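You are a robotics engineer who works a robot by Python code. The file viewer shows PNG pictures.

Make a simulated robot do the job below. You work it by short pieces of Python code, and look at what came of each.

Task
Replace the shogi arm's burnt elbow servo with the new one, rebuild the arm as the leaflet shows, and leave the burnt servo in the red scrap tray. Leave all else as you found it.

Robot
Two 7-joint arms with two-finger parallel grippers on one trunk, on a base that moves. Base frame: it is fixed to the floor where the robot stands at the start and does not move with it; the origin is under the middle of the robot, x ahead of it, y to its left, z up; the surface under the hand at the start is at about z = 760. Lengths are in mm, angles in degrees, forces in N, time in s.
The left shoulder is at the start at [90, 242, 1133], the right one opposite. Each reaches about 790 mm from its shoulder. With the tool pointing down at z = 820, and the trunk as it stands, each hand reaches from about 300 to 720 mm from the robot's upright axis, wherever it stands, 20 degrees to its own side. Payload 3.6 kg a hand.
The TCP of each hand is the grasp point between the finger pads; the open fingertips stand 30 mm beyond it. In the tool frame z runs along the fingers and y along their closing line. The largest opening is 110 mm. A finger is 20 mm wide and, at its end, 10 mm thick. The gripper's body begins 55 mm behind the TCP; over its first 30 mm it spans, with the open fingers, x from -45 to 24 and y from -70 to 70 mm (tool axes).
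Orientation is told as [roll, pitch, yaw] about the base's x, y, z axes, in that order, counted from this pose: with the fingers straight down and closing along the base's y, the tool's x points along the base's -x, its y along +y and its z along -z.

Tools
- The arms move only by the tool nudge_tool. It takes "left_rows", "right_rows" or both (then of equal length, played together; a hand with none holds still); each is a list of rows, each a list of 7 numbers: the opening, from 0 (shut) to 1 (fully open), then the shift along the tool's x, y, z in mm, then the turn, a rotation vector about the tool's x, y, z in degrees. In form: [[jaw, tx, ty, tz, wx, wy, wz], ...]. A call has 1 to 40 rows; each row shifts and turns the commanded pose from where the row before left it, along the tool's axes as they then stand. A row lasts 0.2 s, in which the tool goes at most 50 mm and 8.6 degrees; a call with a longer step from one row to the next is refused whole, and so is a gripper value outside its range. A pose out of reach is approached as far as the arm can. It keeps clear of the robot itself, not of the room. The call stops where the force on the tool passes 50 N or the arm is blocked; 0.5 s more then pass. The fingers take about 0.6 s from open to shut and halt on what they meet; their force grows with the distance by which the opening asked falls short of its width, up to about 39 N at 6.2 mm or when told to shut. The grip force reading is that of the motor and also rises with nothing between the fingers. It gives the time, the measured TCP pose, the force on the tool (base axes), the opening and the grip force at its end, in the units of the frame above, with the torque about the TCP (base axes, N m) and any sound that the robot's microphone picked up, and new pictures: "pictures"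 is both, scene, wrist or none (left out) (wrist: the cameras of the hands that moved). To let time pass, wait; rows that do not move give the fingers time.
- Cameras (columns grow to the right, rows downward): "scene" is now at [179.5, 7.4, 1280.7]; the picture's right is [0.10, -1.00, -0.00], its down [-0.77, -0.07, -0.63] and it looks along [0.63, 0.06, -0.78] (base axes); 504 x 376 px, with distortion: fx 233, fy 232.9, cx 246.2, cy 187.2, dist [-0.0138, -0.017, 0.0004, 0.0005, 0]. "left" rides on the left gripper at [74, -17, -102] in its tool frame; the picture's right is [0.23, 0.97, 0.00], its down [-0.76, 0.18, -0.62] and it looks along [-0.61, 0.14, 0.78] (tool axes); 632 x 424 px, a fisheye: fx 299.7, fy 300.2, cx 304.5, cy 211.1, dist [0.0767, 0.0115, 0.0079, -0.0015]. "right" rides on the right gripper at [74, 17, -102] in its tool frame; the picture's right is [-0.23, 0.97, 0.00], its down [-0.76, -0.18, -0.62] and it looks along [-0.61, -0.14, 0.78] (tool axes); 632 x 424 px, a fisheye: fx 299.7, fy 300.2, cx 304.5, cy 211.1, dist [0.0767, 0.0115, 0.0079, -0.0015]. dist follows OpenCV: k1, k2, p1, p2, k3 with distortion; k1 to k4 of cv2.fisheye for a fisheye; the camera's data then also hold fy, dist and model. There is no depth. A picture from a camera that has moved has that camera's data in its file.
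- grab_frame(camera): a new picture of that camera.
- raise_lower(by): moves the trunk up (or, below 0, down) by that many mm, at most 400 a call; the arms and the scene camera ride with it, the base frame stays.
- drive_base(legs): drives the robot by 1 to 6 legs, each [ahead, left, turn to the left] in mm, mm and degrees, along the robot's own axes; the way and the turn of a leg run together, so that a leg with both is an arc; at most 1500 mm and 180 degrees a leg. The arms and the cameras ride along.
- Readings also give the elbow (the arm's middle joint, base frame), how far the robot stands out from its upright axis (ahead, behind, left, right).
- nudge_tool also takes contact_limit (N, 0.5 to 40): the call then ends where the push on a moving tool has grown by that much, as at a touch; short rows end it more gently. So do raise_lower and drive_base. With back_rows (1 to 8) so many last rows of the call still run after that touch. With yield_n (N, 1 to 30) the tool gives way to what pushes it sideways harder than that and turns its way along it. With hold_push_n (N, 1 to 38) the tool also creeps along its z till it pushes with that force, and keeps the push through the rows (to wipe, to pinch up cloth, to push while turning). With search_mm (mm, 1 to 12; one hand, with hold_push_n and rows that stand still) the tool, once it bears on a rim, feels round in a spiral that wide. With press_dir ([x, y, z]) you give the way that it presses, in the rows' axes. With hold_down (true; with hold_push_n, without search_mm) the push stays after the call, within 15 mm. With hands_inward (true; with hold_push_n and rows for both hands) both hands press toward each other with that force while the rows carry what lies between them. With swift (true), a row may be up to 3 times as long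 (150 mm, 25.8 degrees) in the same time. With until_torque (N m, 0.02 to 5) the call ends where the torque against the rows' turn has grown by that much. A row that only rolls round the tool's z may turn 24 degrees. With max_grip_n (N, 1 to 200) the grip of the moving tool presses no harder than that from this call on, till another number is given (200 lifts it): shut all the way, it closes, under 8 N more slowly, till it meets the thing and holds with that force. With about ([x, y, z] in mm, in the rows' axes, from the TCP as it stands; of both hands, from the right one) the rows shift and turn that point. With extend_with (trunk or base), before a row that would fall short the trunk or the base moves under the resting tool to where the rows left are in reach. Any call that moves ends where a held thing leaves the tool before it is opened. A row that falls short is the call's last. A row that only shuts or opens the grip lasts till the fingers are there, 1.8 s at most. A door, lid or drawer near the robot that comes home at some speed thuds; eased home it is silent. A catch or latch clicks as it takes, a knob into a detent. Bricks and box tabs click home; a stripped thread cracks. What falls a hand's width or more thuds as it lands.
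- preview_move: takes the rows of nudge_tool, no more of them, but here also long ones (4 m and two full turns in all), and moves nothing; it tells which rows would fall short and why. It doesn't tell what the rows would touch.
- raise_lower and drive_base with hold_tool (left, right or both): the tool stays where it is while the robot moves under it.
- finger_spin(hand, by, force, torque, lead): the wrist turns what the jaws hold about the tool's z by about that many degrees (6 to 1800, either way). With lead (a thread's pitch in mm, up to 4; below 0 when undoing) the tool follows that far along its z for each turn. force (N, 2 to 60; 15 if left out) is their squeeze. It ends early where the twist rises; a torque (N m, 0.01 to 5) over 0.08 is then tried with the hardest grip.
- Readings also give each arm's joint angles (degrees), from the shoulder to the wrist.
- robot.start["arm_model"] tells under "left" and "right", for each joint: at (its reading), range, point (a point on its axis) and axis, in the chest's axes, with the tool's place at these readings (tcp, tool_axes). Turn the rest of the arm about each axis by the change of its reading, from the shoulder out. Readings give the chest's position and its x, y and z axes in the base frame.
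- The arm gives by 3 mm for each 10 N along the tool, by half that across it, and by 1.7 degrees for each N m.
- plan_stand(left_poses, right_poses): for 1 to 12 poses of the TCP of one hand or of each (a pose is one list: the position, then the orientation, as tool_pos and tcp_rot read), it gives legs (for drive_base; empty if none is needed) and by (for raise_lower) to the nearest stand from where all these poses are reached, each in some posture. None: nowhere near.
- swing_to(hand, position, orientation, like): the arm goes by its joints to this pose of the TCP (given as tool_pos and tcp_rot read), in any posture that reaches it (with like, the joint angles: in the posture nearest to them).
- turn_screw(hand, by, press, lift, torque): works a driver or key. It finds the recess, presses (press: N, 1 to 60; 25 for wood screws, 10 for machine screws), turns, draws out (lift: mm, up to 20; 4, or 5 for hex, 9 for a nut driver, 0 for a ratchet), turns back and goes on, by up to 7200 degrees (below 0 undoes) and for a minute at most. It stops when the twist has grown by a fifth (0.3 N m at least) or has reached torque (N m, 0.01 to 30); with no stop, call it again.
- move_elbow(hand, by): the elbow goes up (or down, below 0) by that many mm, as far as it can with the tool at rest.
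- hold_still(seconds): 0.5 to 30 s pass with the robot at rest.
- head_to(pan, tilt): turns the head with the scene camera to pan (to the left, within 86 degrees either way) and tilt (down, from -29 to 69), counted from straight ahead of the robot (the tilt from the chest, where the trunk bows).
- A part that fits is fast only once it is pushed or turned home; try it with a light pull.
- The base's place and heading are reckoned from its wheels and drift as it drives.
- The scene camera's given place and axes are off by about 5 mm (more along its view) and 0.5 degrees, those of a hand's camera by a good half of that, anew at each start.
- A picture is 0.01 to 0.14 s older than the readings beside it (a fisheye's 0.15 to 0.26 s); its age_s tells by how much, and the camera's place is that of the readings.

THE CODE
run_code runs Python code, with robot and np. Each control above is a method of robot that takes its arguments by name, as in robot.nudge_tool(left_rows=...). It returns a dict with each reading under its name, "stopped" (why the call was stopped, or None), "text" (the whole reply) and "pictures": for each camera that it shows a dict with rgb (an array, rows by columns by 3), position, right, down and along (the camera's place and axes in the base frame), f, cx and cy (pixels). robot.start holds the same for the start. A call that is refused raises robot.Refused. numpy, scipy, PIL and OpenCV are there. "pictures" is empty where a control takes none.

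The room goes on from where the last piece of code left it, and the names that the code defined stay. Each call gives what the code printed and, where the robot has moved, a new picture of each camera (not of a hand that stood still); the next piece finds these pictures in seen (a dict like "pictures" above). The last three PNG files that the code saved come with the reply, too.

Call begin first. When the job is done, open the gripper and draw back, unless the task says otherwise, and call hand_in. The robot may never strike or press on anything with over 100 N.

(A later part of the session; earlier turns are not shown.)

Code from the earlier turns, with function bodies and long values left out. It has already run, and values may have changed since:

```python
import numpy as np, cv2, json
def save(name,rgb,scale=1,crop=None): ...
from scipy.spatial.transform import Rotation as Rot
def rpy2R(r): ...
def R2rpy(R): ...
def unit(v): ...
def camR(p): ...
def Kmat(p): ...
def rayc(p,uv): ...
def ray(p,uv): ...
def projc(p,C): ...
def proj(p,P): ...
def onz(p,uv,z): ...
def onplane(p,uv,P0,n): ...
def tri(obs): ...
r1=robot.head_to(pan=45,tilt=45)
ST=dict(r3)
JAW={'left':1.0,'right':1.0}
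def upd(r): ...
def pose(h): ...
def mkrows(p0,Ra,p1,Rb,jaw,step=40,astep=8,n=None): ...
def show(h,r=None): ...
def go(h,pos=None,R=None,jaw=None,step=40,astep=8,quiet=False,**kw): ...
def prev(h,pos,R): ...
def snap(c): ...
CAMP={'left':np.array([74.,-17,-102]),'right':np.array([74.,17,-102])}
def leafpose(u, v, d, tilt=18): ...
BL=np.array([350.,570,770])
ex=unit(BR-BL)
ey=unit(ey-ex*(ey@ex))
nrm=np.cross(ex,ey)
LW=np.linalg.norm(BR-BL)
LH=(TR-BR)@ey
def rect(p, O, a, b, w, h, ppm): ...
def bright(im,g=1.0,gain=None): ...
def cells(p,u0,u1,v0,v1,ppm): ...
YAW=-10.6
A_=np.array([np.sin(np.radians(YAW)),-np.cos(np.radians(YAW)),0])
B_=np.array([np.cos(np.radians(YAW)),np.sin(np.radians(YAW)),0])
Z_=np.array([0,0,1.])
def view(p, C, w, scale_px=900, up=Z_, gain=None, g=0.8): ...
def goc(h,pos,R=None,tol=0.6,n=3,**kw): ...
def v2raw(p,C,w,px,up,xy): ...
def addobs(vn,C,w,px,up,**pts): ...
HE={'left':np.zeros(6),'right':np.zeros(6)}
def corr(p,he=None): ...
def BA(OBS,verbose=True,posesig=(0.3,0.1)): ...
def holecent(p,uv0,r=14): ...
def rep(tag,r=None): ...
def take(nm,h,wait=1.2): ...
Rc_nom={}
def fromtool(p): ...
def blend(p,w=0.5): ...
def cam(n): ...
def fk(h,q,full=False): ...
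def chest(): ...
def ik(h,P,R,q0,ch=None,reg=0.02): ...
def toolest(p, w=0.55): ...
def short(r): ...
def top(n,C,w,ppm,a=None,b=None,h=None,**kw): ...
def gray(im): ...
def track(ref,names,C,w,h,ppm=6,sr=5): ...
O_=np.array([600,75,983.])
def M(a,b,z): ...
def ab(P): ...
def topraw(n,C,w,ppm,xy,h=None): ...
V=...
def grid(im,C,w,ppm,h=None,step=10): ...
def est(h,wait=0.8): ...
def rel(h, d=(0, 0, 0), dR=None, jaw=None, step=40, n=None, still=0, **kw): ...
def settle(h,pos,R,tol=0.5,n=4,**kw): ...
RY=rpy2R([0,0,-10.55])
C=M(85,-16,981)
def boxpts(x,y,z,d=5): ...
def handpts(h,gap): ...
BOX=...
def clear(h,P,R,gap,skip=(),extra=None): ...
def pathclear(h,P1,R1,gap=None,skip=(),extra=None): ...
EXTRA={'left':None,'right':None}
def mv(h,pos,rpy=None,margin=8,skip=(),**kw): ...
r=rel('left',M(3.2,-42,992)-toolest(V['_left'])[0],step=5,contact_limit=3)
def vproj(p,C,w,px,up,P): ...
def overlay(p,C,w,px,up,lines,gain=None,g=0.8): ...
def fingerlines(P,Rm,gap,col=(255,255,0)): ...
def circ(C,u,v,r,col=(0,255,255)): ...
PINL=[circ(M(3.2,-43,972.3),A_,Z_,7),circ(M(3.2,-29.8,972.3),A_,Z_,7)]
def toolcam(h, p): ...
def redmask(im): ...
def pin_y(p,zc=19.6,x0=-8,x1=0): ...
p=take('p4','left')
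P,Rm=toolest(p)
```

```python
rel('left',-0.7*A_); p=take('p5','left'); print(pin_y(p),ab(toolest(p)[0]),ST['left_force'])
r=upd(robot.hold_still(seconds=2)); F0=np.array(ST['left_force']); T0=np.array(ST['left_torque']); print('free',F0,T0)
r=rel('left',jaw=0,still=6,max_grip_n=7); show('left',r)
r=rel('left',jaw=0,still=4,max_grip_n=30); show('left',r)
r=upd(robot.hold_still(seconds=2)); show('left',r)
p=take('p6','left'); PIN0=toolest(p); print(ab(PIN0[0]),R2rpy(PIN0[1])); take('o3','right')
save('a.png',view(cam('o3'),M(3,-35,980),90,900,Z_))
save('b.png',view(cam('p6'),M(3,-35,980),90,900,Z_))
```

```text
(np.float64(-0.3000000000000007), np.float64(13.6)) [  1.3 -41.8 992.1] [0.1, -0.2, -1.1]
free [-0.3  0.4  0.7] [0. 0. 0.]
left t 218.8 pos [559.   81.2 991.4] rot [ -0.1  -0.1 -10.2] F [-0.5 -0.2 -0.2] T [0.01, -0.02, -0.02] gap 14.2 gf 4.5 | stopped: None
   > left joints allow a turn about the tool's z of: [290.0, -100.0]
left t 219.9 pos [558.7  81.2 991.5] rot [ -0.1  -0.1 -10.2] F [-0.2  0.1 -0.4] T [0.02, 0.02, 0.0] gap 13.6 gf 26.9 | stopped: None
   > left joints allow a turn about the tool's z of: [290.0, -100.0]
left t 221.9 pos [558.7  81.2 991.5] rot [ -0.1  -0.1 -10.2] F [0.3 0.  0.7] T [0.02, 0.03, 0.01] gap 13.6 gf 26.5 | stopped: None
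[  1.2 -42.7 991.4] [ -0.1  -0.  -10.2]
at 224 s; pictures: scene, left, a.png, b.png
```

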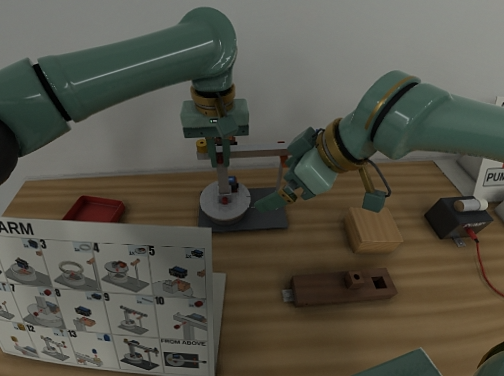

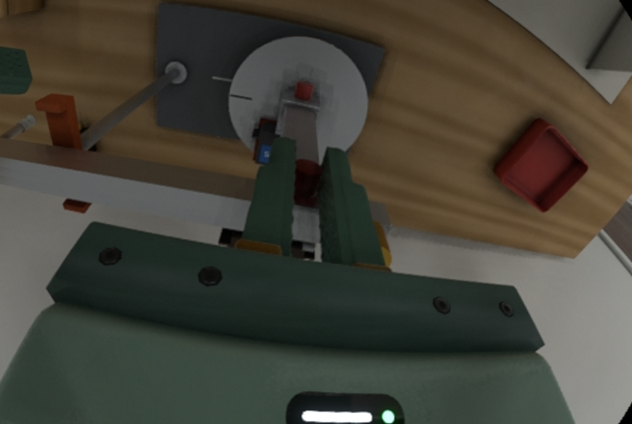

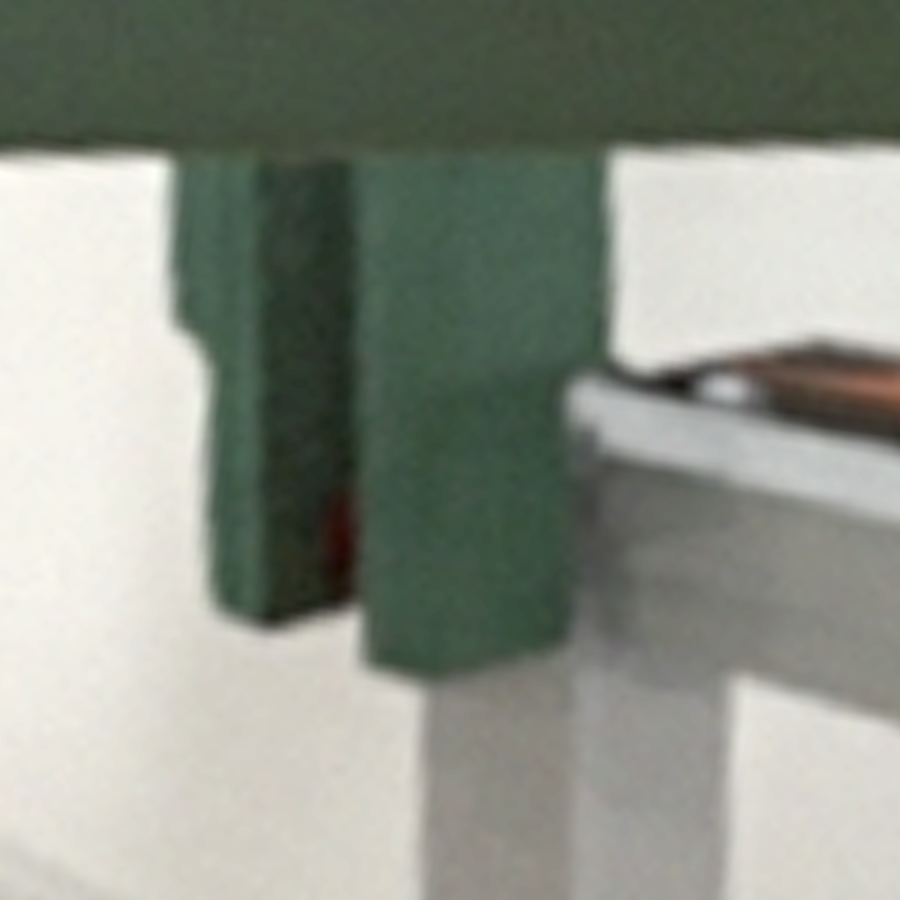

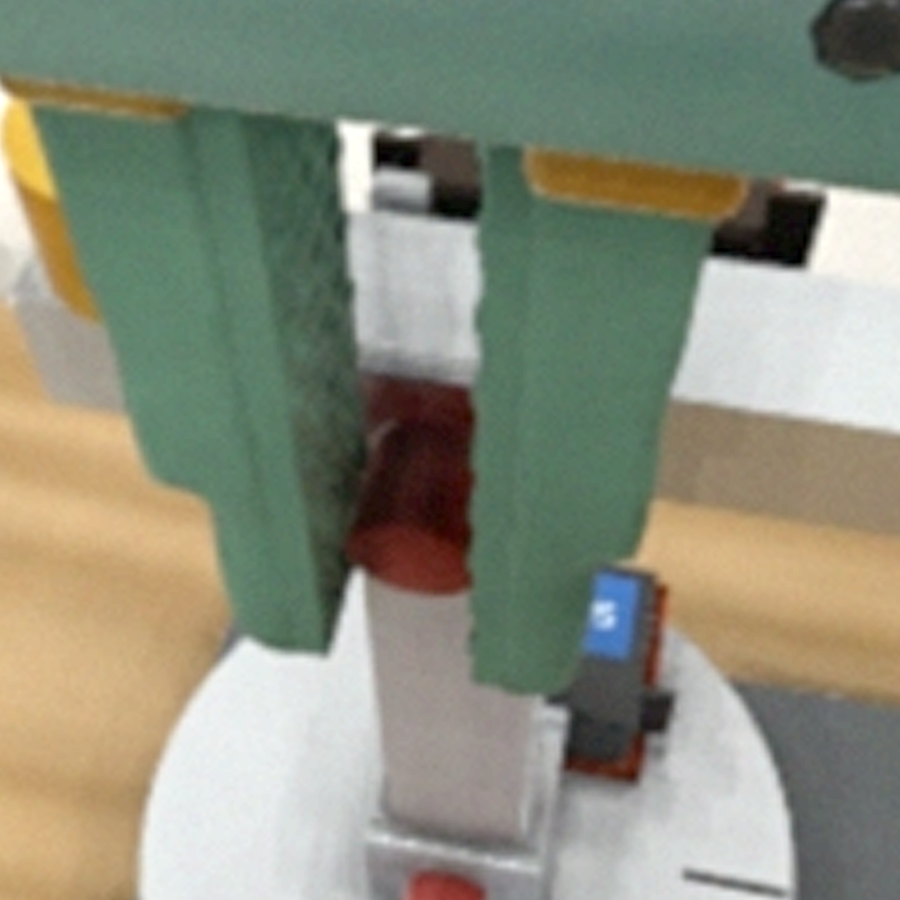

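```python
def shiftpx(a,b,uv,r=12):
    x,y=int(uv[0]),int(uv[1]); A=cv2.resize(a['rgb'][y-r:y+r,x-r:x+r].astype(np.float32),None,fx=4,fy=4,interpolation=cv2.INTER_CUBIC)
    Bm=cv2.resize(b['rgb'][y-r-8:y+r+8,x-r-8:x+r+8].astype(np.float32),None,fx=4,fy=4,interpolation=cv2.INTER_CUBIC)
    m=cv2.matchTemplate(Bm,A,cv2.TM_CCOEFF_NORMED); yy,xx=np.unravel_index(m.argmax(),m.shape)
    return ((xx-32)/4,(yy-32)/4,round(float(m.max()),2))
LOG=[]
for d in (1.5,1.5,2):
    r=rel('left',-d*B_,step=0.75,contact_limit=4); 
    p=take('_left','left'); o=snap('right'); F=np.array(ST['left_force'])
    print(r['stopped'],ab(toolest(p)[0]),'F_AB',round(F@A_,1),round(F@B_,1),F[2],'servo',shiftpx(V['o3'],o,(262,238)),'nozzle',shiftpx(V['o3'],o,(62,222)),'plate',shiftpx(V['o3'],o,(180,22)))
    LOG.append(p)
    if r['stopped']: break
take('o4','right')
save('a.png',view(cam('o4'),M(3,-35,980),90,900,Z_))
save('b.png',view(cam(p),M(3,-35,980),90,900,Z_))
```

```text
None [  1.2 -43.7 991.2] F_AB -0.7 0.5 1.0 servo (np.float64(0.75), np.float64(0.0), 1.0) nozzle (np.float64(0.0), np.float64(0.25), 0.99) plate (np.float64(0.0), np.float64(0.0), 0.99)
None [  2.9 -44.7 991.9] F_AB 0.4 -0.2 0.4 servo (np.float64(-1.0), np.float64(-0.25), 1.0) nozzle (np.float64(-1.5), np.float64(0.0), 1.0) plate (np.float64(0.0), np.float64(0.0), 1.0)
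None [  2.5 -46.1 992. ] F_AB 0.5 -0.7 -0.8 servo (np.float64(0.25), np.float64(0.0), 1.0) nozzle (np.float64(-1.25), np.float64(0.0), 1.0) plate (np.float64(0.0), np.float64(0.0), 1.0)
at 232 s; pictures: scene, left, a.png, b.png
```

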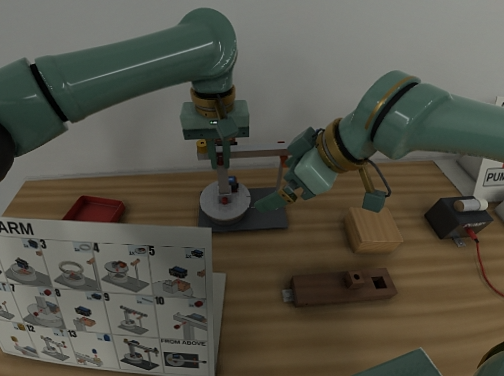

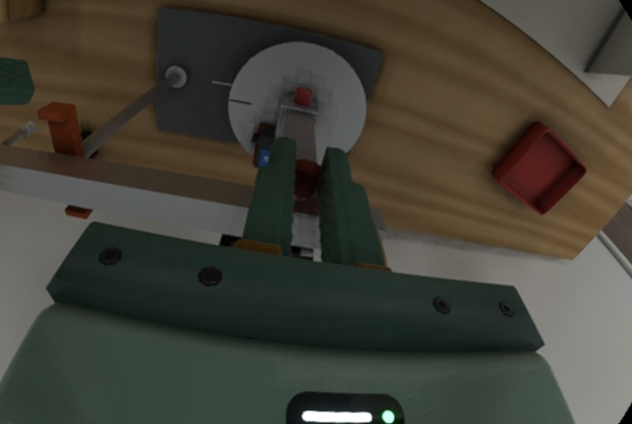

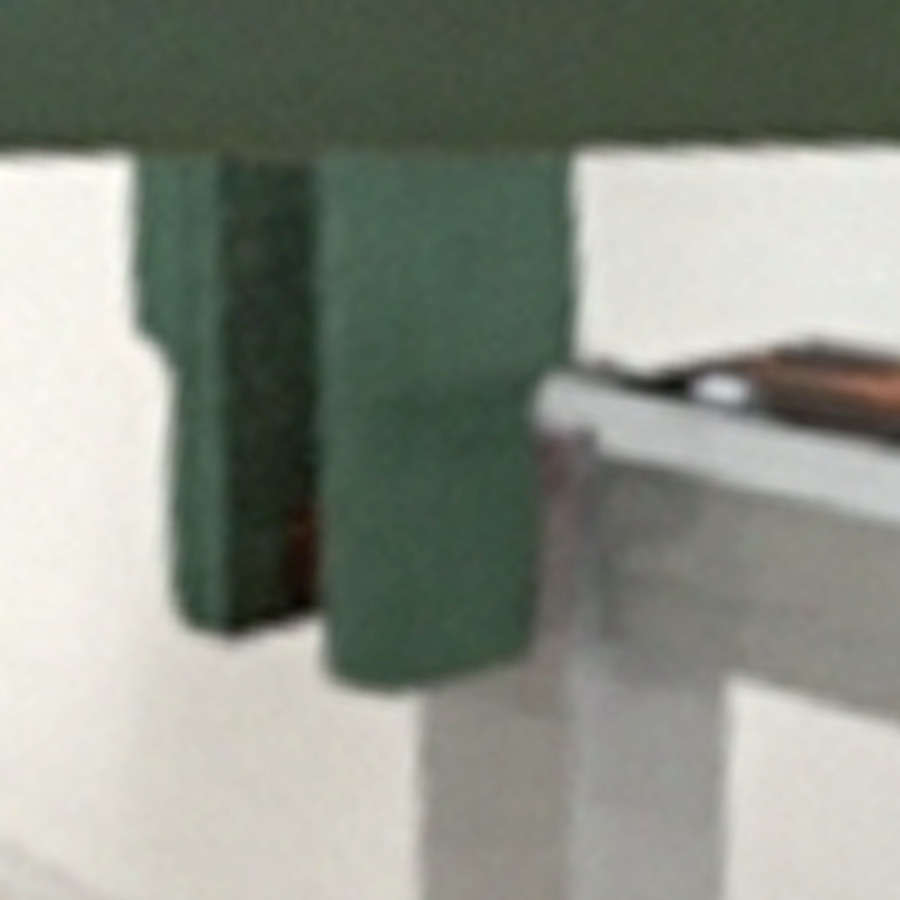

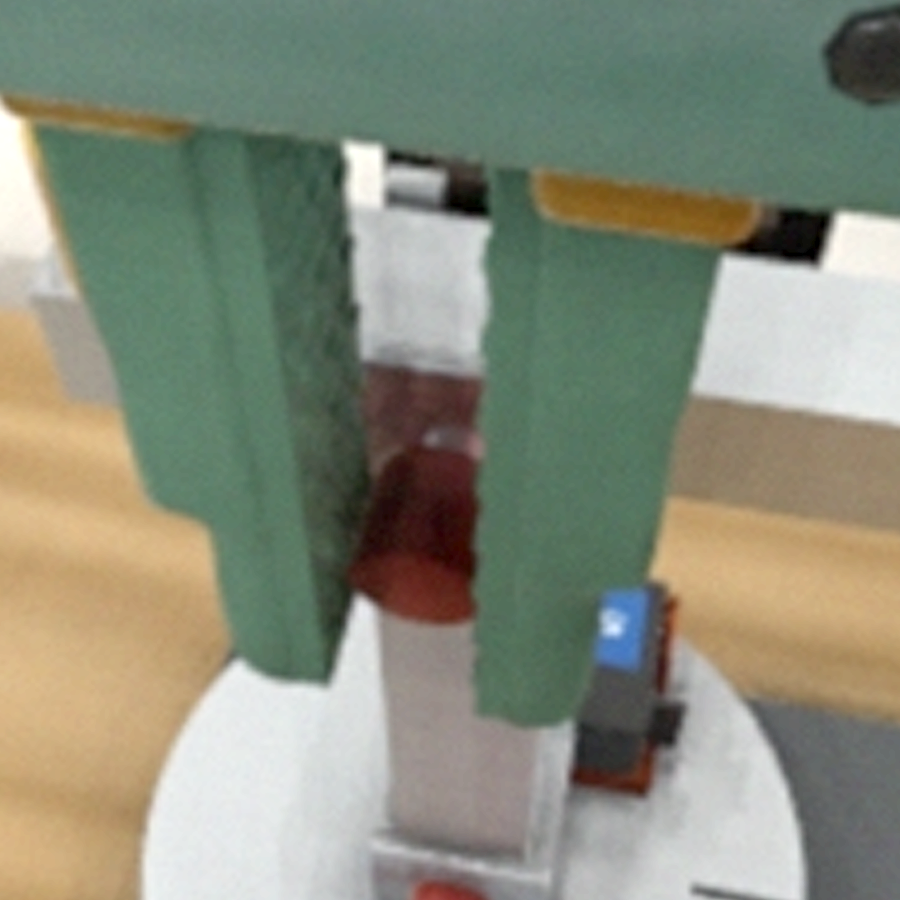

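```python
for d in (3,3,3,3,3,4):
    r=rel('left',-d*B_,step=1.0,contact_limit=4); 
    p=take('_left','left'); o=snap('right'); F=np.array(ST['left_force'])
    print(r['stopped'],ab(toolest(p)[0]),'F_AB',round(F@A_,1),round(F@B_,1),F[2],'servo',[float(x) for x in shiftpx(V['o3'],o,(262,238))],'nozzle',[float(x) for x in shiftpx(V['o3'],o,(62,222))])
    LOG.append(p)
    if r['stopped']: break
take('o4','right')
save('a.png',view(cam('o4'),M(3,-35,980),90,900,Z_))
save('b.png',np.vstack([np.hstack([view(cam(p),M(3,-35,975),50,450,Z_) for p in LOG[-6:][i:i+3]]) for i in(0,3)]))
```

```text
None [  1.6 -48.6 991.1] F_AB -0.5 -0.2 0.8 servo [0.0, -0.25, 1.0] nozzle [-1.0, 0.0, 0.99]
None [  1.8 -52.3 991.5] F_AB -0.6 1.0 0.1 servo [0.0, -0.25, 1.0] nozzle [-1.25, 0.0, 0.99]
None [  0.7 -54.6 991.9] F_AB 1.0 1.3 -0.2 servo [0.25, -0.25, 1.0] nozzle [-1.0, 0.25, 0.99]
None [  1.6 -58.1 991.3] F_AB -0.4 -0.5 -0.3 servo [0.0, -0.25, 1.0] nozzle [-1.0, 0.0, 0.99]
None [  2.6 -61.1 991.6] F_AB 0.2 -0.3 -0.5 servo [-0.25, -0.25, 1.0] nozzle [-1.0, 0.0, 0.99]
None [  1.7 -66.1 991.9] F_AB -0.1 0.4 -0.5 servo [0.0, -0.25, 1.0] nozzle [-1.0, 0.0, 0.99]
at 248 s; pictures: scene, left, a.png, b.png
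```

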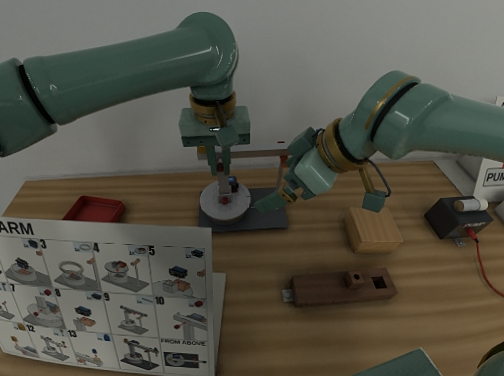

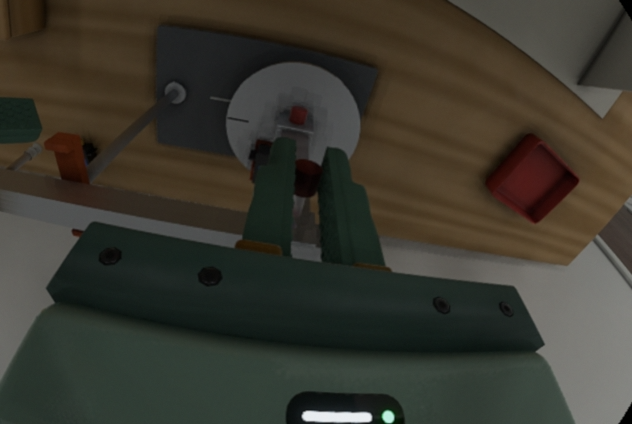

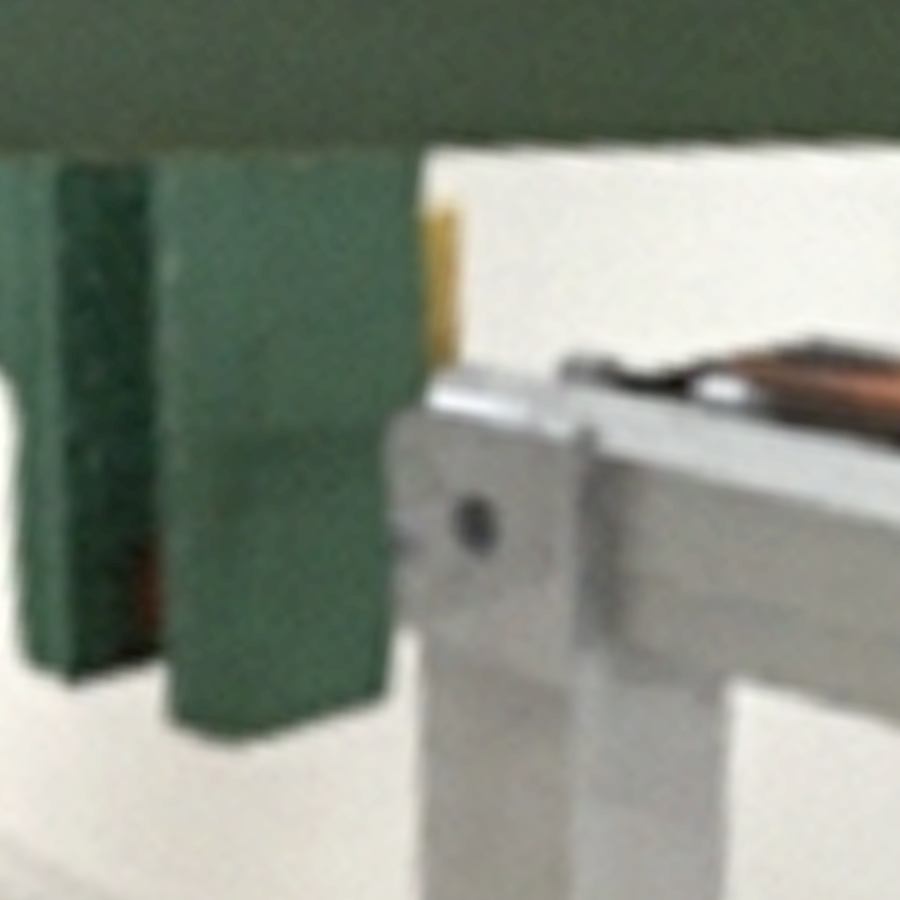

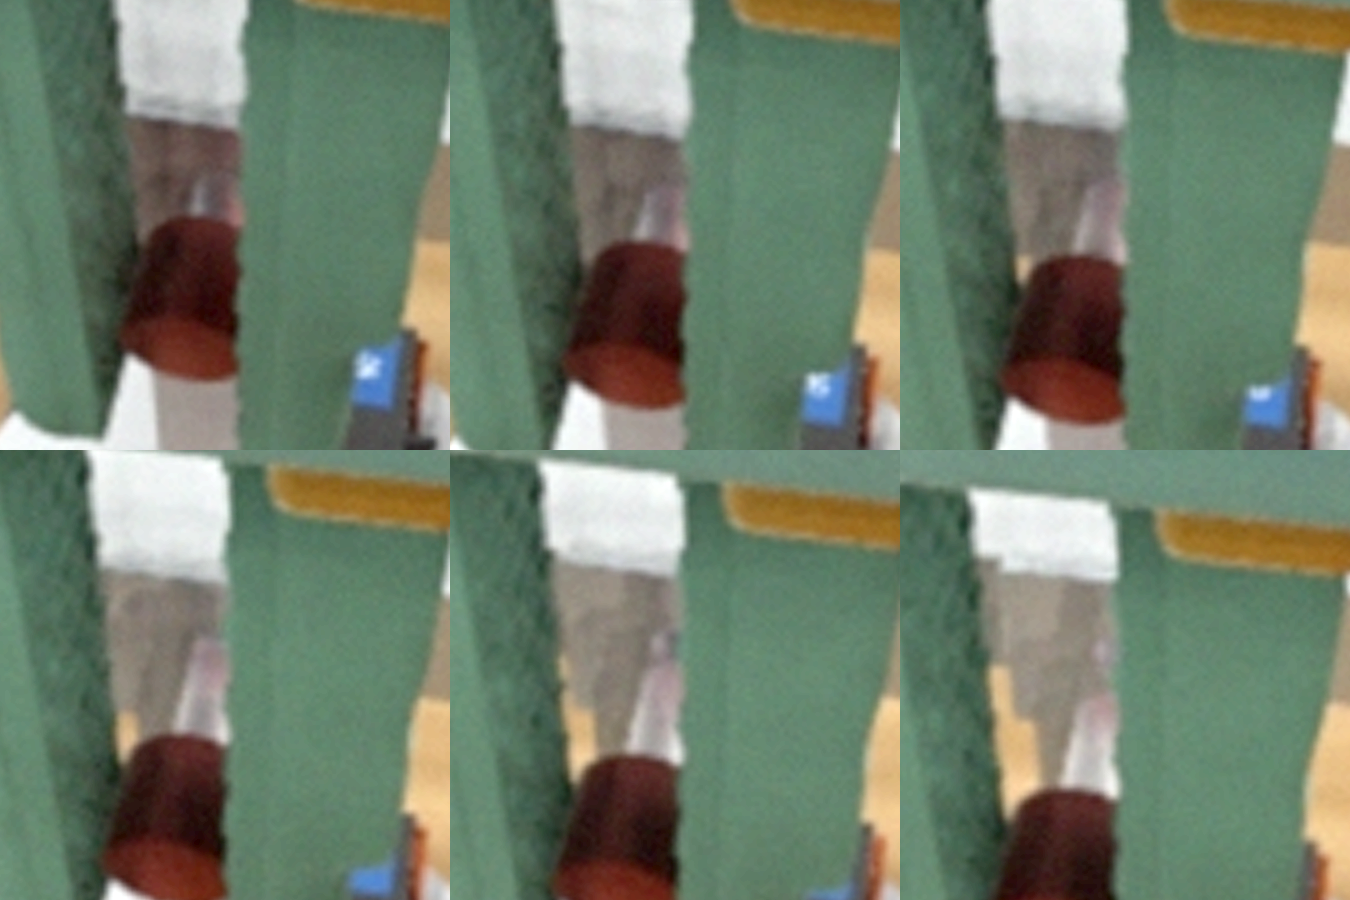

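```python
EXTRA['left']=boxpts((-30,-10),(-3,3),(16,23),3)
mv('left',M(1.6,-90,992),RY,margin=3); take('p7','left'); take('o5','right')
P,Rm=toolest(V['p7'])
save('a.png',view(cam('o5'),M(3,-60,975),90,900,Z_))
mv('left',M(0,-90,1090),RY)
mv('left',M(-130,-30,1110),[0,0,YAW-45])
mv('right',M(40,-130,1020),[0,-40,YAW+25])
mv('right',M(15,-105,1000),[0,-50,YAW]); take('o6','right')
save('b.png',view(cam('o6'),M(3,-30,972),70,900,Z_))
```

```text
Traceback (most recent call last):
  File "code35", line 9, in <module>
    mv('right',M(15,-105,1000),[0,-50,YAW]); take('o6','right')
    ~~^^^^^^^^^^^^^^^^^^^^^^^^^^^^^^^^^^^^^
  File "code29", line 41, in mv
    assert c[0][0]>=margin,('too close',c)
           ^^^^^^^^^^^^^^^
AssertionError: ('too close', [(0.0, 'leaflet'), (48.1, 'weight'), (50.3, 'forearm')])
at 255 s; pictures: scene, right, left, a.png
```

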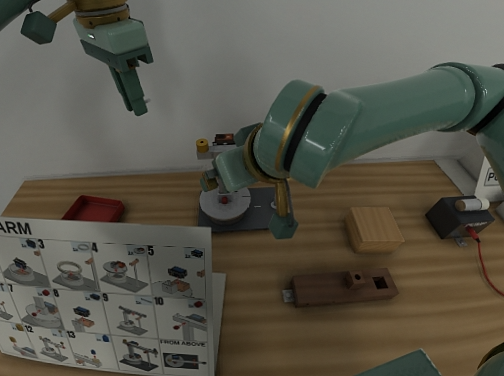

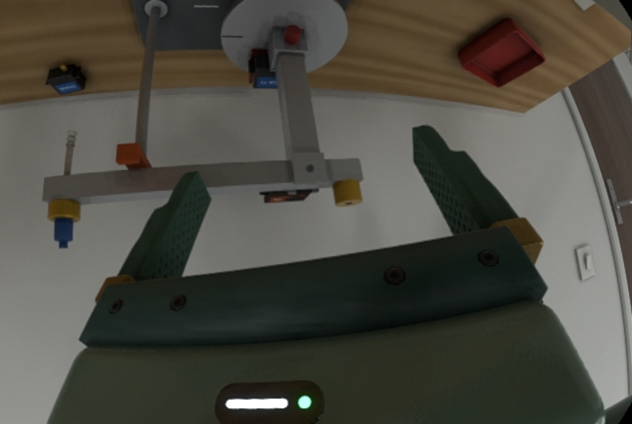

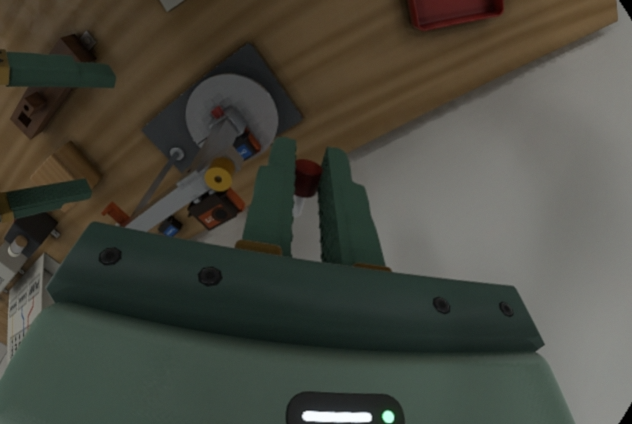

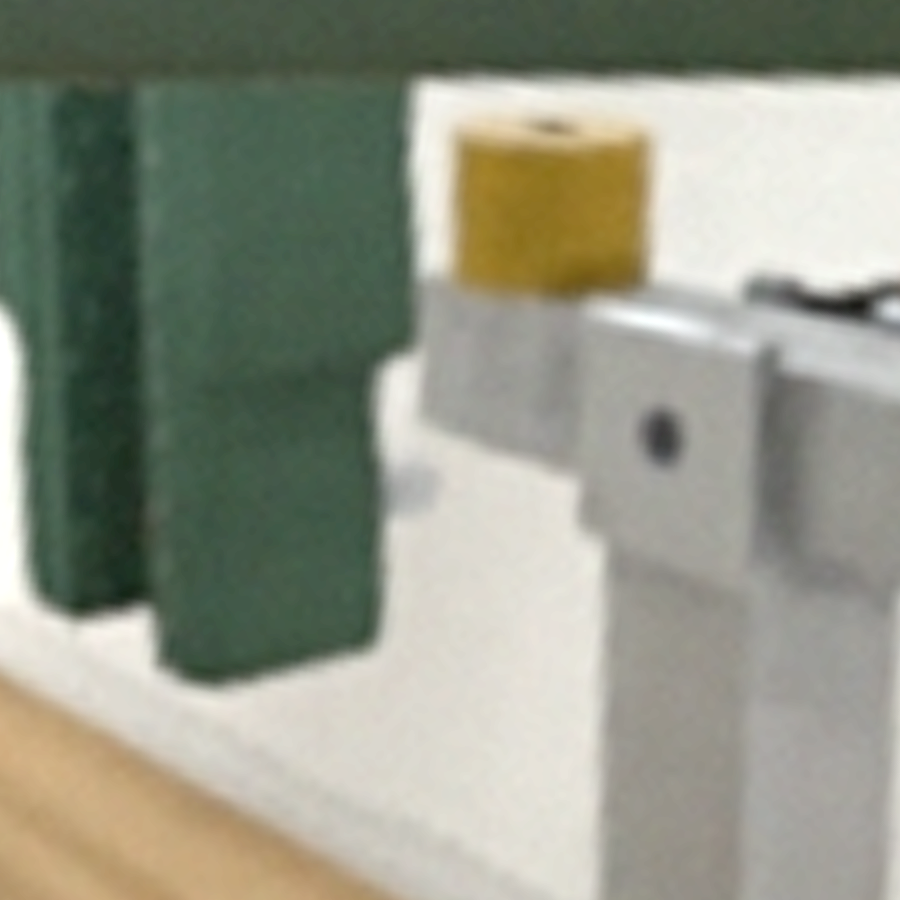

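```python
take('o6','right'); O6=toolest(V['o6']); print(ab(O6[0]),R2rpy(O6[1]))
save('a.png',view(cam('o6'),M(3,-30,972),70,700,Z_))
mv('right',M(150,-150,1060),[0,0,YAW+20])
mv('right',M(330,-130,1000),[0,0,YAW+20])
mv('right',M(360,-150,920),[0,0,YAW]); take('k4','right')
mv('right',M(370,-130,920),[0,0,YAW+90]); take('k5','right')
mv('right',M(310,-10,920),[0,0,YAW+60]); 
mv('right',M(300,70,890),[0,0,YAW+60]); take('s1','right')
mv('right',M(290,60,870),[0,0,YAW]); take('s2','right')
C=M(366,-135,835)
save('b.png',np.hstack([grid(top(n,C,140,5),C,140,5) for n in ('k4','k5')]))
C=M(290,100,785)
save('c.png',np.hstack([grid(top(n,C,90,8),C,90,8) for n in ('s1','s2')]))
```

```text
[  40.4 -126.6 1023.3] [ -0.4 -39.6  14.7]
Traceback (most recent call last):
  File "code36", line 9, in <module>
    mv('right',M(300,70,890),[0,0,YAW+60]); take('s1','right')
    ~~^^^^^^^^^^^^^^^^^^^^^^^^^^^^^^^^^^^^
  File "code29", line 41, in mv
    assert c[0][0]>=margin,('too close',c)
           ^^^^^^^^^^^^^^^
AssertionError: ('too close', [(-19.9, 'wall'), (10.6, 'forearm'), (12.1, 'nozzle')])
at 266 s; pictures: scene, right, a.png
```

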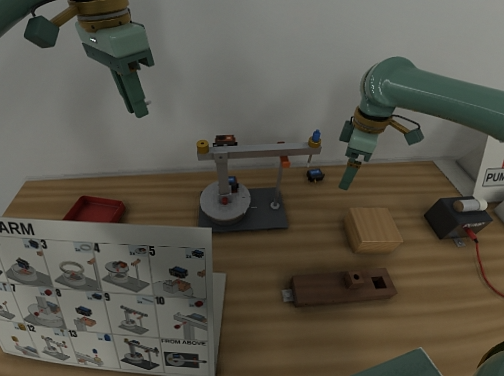

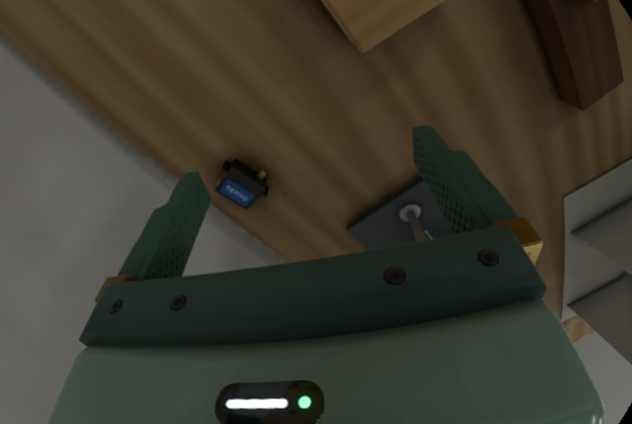

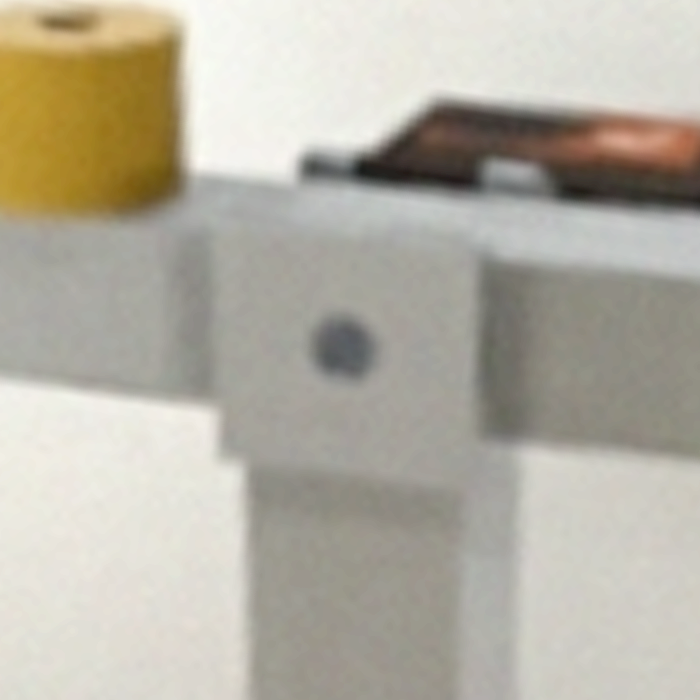

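```python
take('s1','right')
mv('right',M(300,20,900),[0,0,YAW])
mv('right',M(295,60,860),[0,0,YAW]); take('s2','right')
mv('right',M(320,50,880),[0,0,YAW+30]); take('s3','right')
mv('right',M(320,-10,920),[0,0,YAW+30])
C=M(366,-135,835)
save('a.png',np.hstack([grid(top(n,C,140,5),C,140,5) for n in ('k4','k5')]))
C=M(290,100,782)
save('b.png',np.hstack([grid(top(n,C,70,7),C,70,7) for n in ('s1','s2','s3')]))
C=M(250,130,762)
save('c.png',np.vstack([grid(top(n,C,280,5,h=70),C,280,5,h=70) for n in ('s1','s2','r7')]))
```

```text
Traceback (most recent call last):
  File "code37", line 3, in <module>
    mv('right',M(300,20,900),[0,0,YAW])
    ~~^^^^^^^^^^^^^^^^^^^^^^^^^^^^^^^^^
  File "code29", line 41, in mv
    assert c[0][0]>=margin,('too close',c)
           ^^^^^^^^^^^^^^^
AssertionError: ('too close', [(2.2, 'forearm'), (3.8, 'nozzle'), (54.5, 'wall')])
at 268 s; pictures: scene
```

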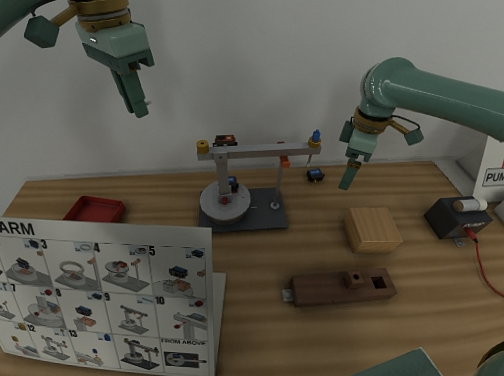

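```python
C=M(366,-135,835)
save('a.png',np.hstack([grid(top(n,C,140,5),C,140,5) for n in ('k4','k5')]))
C=M(250,130,762)
save('c.png',np.vstack([grid(top(n,C,280,5,h=70),C,280,5,h=70) for n in ('s1','k4','r7','l2')]))
```

```text
at 268 s; pictures: a.png, c.png
```

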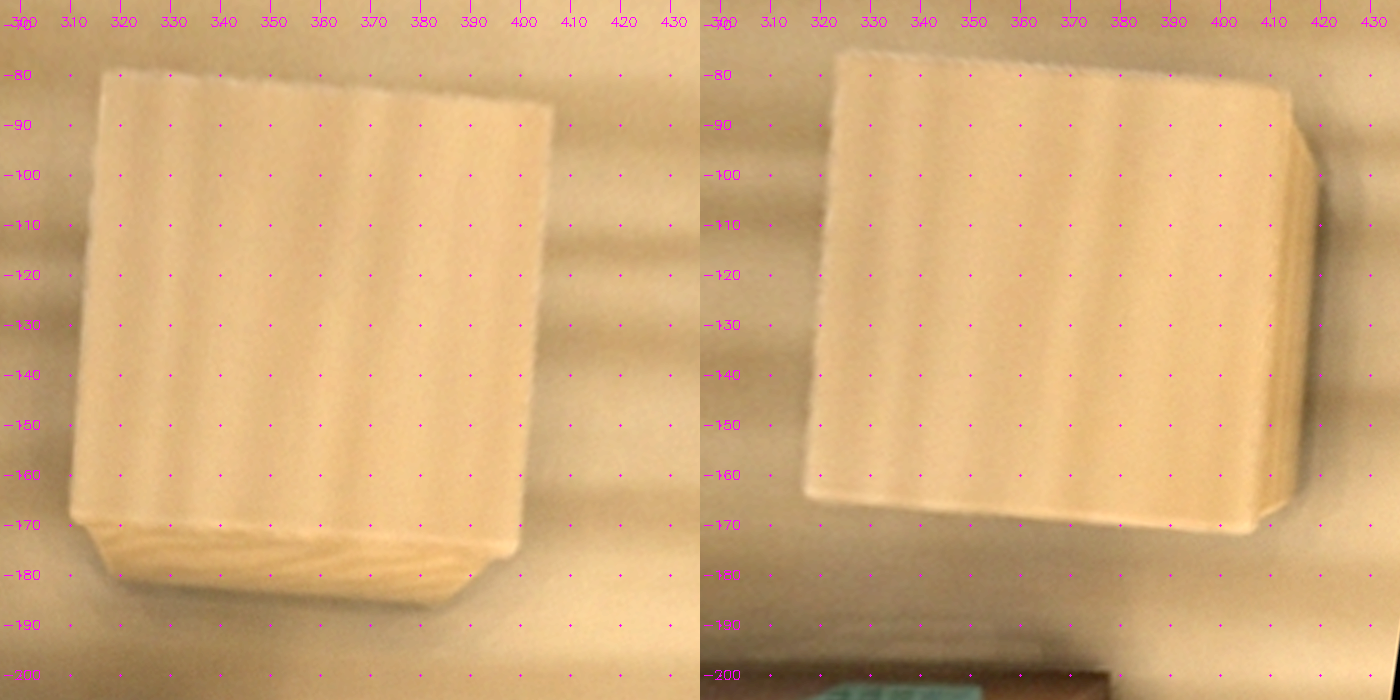

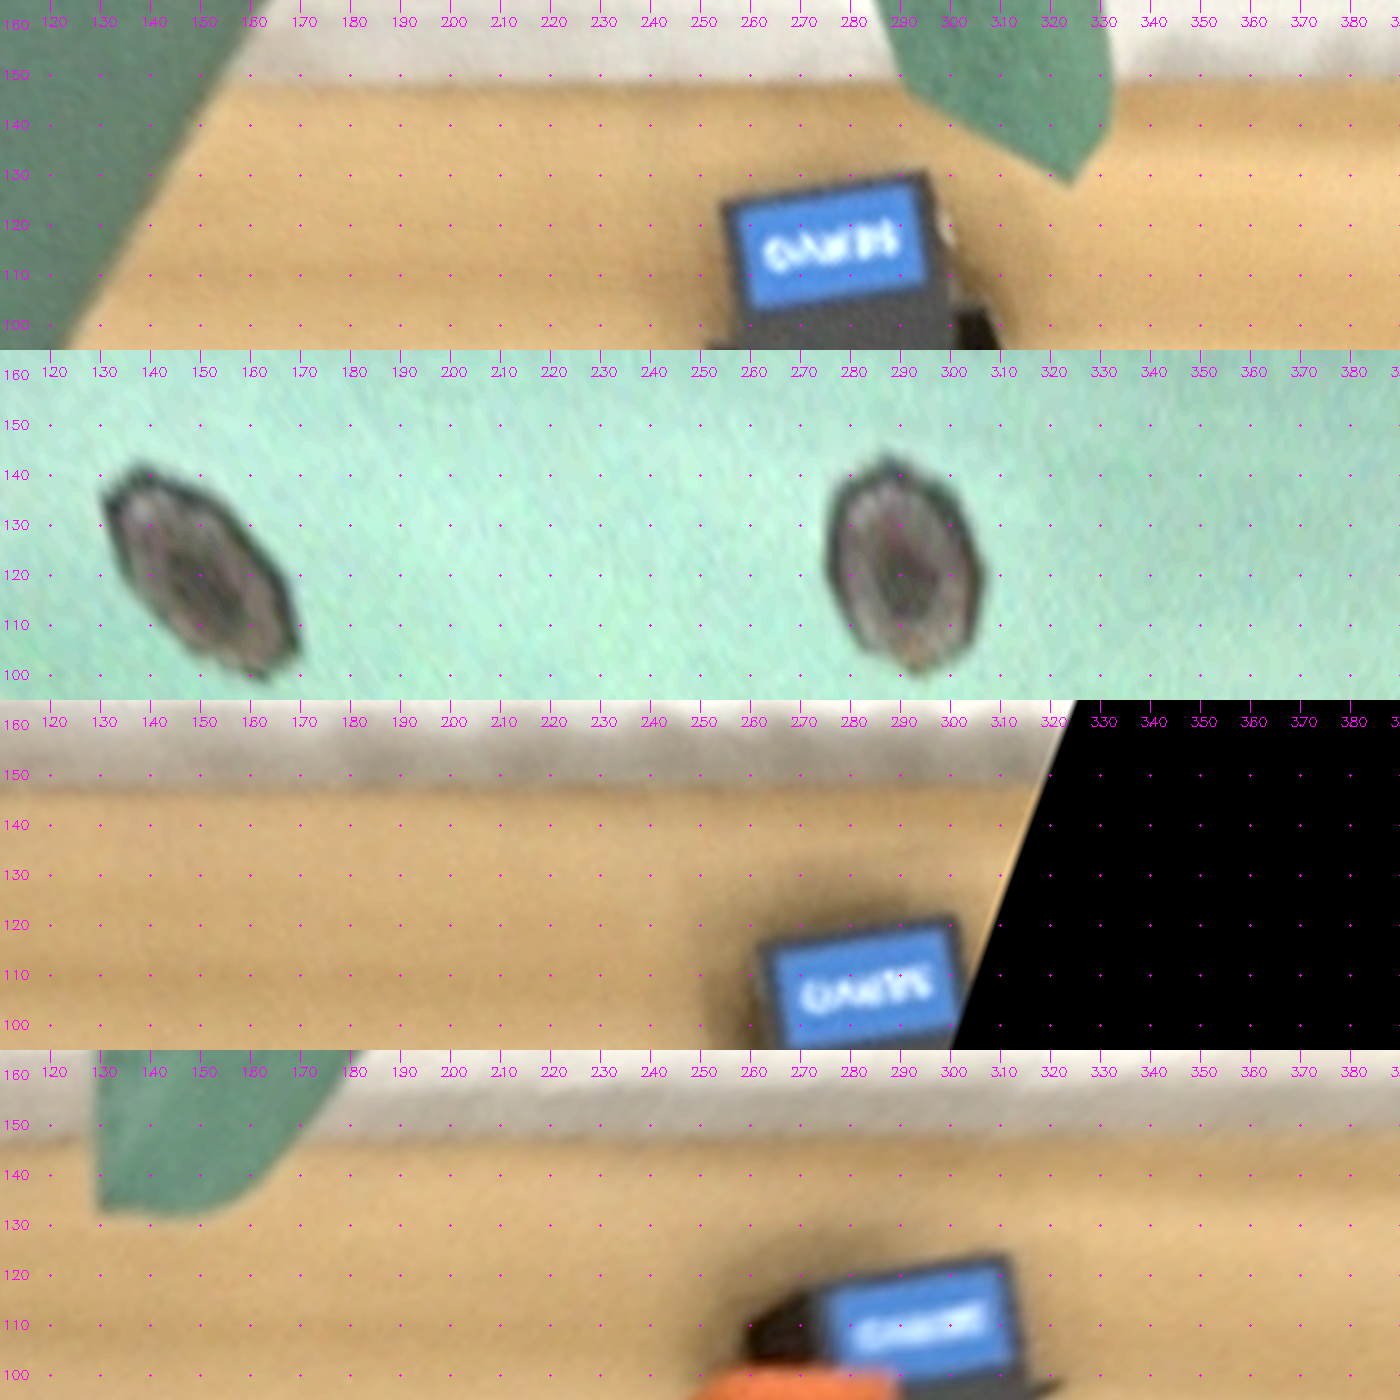

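```python
for nm,x4,x5 in (('FL',(103,70),(818-700,48)),('FR',(555,106),(1292-700,92)),('NR',(519,556),(1256-700,535)),('NL',(69,519),(804-700,498))):
    C=M(366,-135,835); X,e=tri([(cam('k4'),topraw('k4',C,140,5,x4)),(cam('k5'),topraw('k5',C,140,5,x5))]); print(nm,ab(X),e)
Sp=r1['pictures']['scene']
SW,e=tri([(cam('o6'),(585,262)),(Sp,(611/2.5,25/2.5))]); print(ab(SW),e)
ims=[]
for n in V:
    p=cam(n); d=(SW-p['position'])@camR(p); uv=proj(p,SW)[0]
    if d[2]>0 and 15<uv[0]<617 and 15<uv[1]<409: print(n,uv,ab(p['position']))
save('a.png',np.hstack([view(cam('o6'),SW,300,500,Z_),view(Sp,SW,300,500,Z_),view(cam('l7'),SW,300,500,Z_)]))
```

```text
FL [315.2 -72.3 827.3] [[0.6, 0.7], [0.5, -0.8]]
FR [411.8 -78.2 822.6] [[-0.9, -0.8], [-0.9, 1.3]]
NR [ 404.3 -173.3  821.6] [[-0.6, -0.4], [-0.5, 0.6]]
NL [ 307.9 -165.4  822.2] [[-0.4, -0.4], [-0.3, 0.3]]
[-772.9  158.8 1152.5] [[0.1, -0.1], [0.1, -0.1]]
r5 [312.7 367.4] [ 177.   -14.6 1108.4]
o1 [341.6 349.3] [ 252.1 -112.8 1064.3]
o2 [442.3 311.6] [ 202.2 -213.8 1045.9]
o3 [442.3 311.6] [ 202.2 -213.7 1045.8]
o4 [442.3 311.6] [ 202.2 -213.8 1045.9]
o5 [442.3 311.6] [ 202.2 -213.8 1045.9]
o6 [585.1 261.9] [  76.2 -245.3 1055.5]
at 268 s; pictures: a.png
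```

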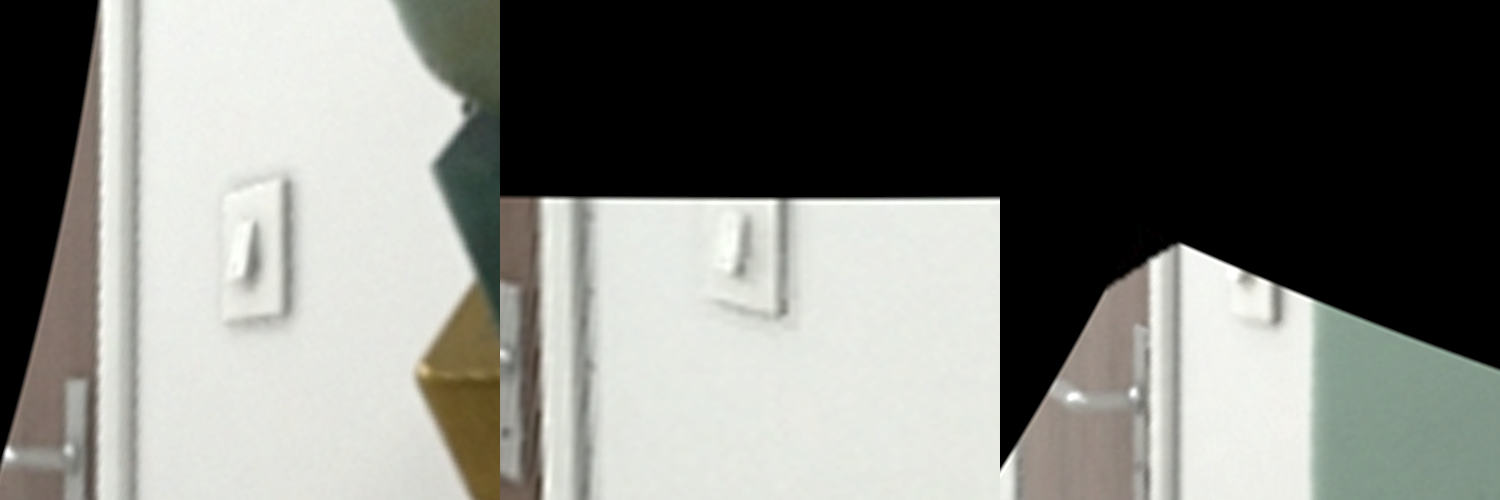

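```python
obs=[(cam('o6'),(288,319)),(Sp,(783-500,317)),(cam('l7'),(1275-1000,324))]
X,e=tri([(p,v2raw(p,SW,300,500,Z_,xy)) for p,xy in obs]); print(ab(X),e)
X,e=tri([(p,v2raw(p,SW,300,500,Z_,xy)) for p,xy in (obs[0],obs[2])]); print(ab(X),e)
BOX['cube']=((307,413),(-174,-71),(760,823)); BOX['table']=((-1500,1500),(-470,200),(700,763)); BOX['wall']=((-1500,1500),(150,400),(0,2500))
RF=rpy2R([0,0,-10.55+90])
mv('right',M(320,-20,1090),[0,0,YAW+80])
mv('right',M(85,-15.5,1075),RF,jaw=40/110)
settle('right',M(85,-15.5,1025),RF); print(ST['right_joint angles'])
p=take('f1','right'); P,Rm=toolest(p)
FL=[(np.array([M(-42,b,982),M(218,b,982)]),(0,255,255)) for b in(-25.5,-5.5)]
save('a.png',overlay(cam('f1'),M(70,-15,985),130,1000,Z_,fingerlines(P,Rm,ST['right_finger_gap'])+FL))
```

```text
[-754.5  171.3 1110.9] [[1.3, -0.1], [0.2, 0.7], [-0.7, 1.2]]
[-732.1  162.6 1110.1] [[0.4, 0.3], [-0.6, -0.3]]
right at ABz [  84.9  -15.8 1024.7] rpy [-0.   0.1 79.2] F [-0.7  0.7  0.6] gap 40.1
[109.9, 31.8, -89.2, 89.0, 137.1, -117.8, 18.1]
at 278 s; pictures: scene, right, a.png
```

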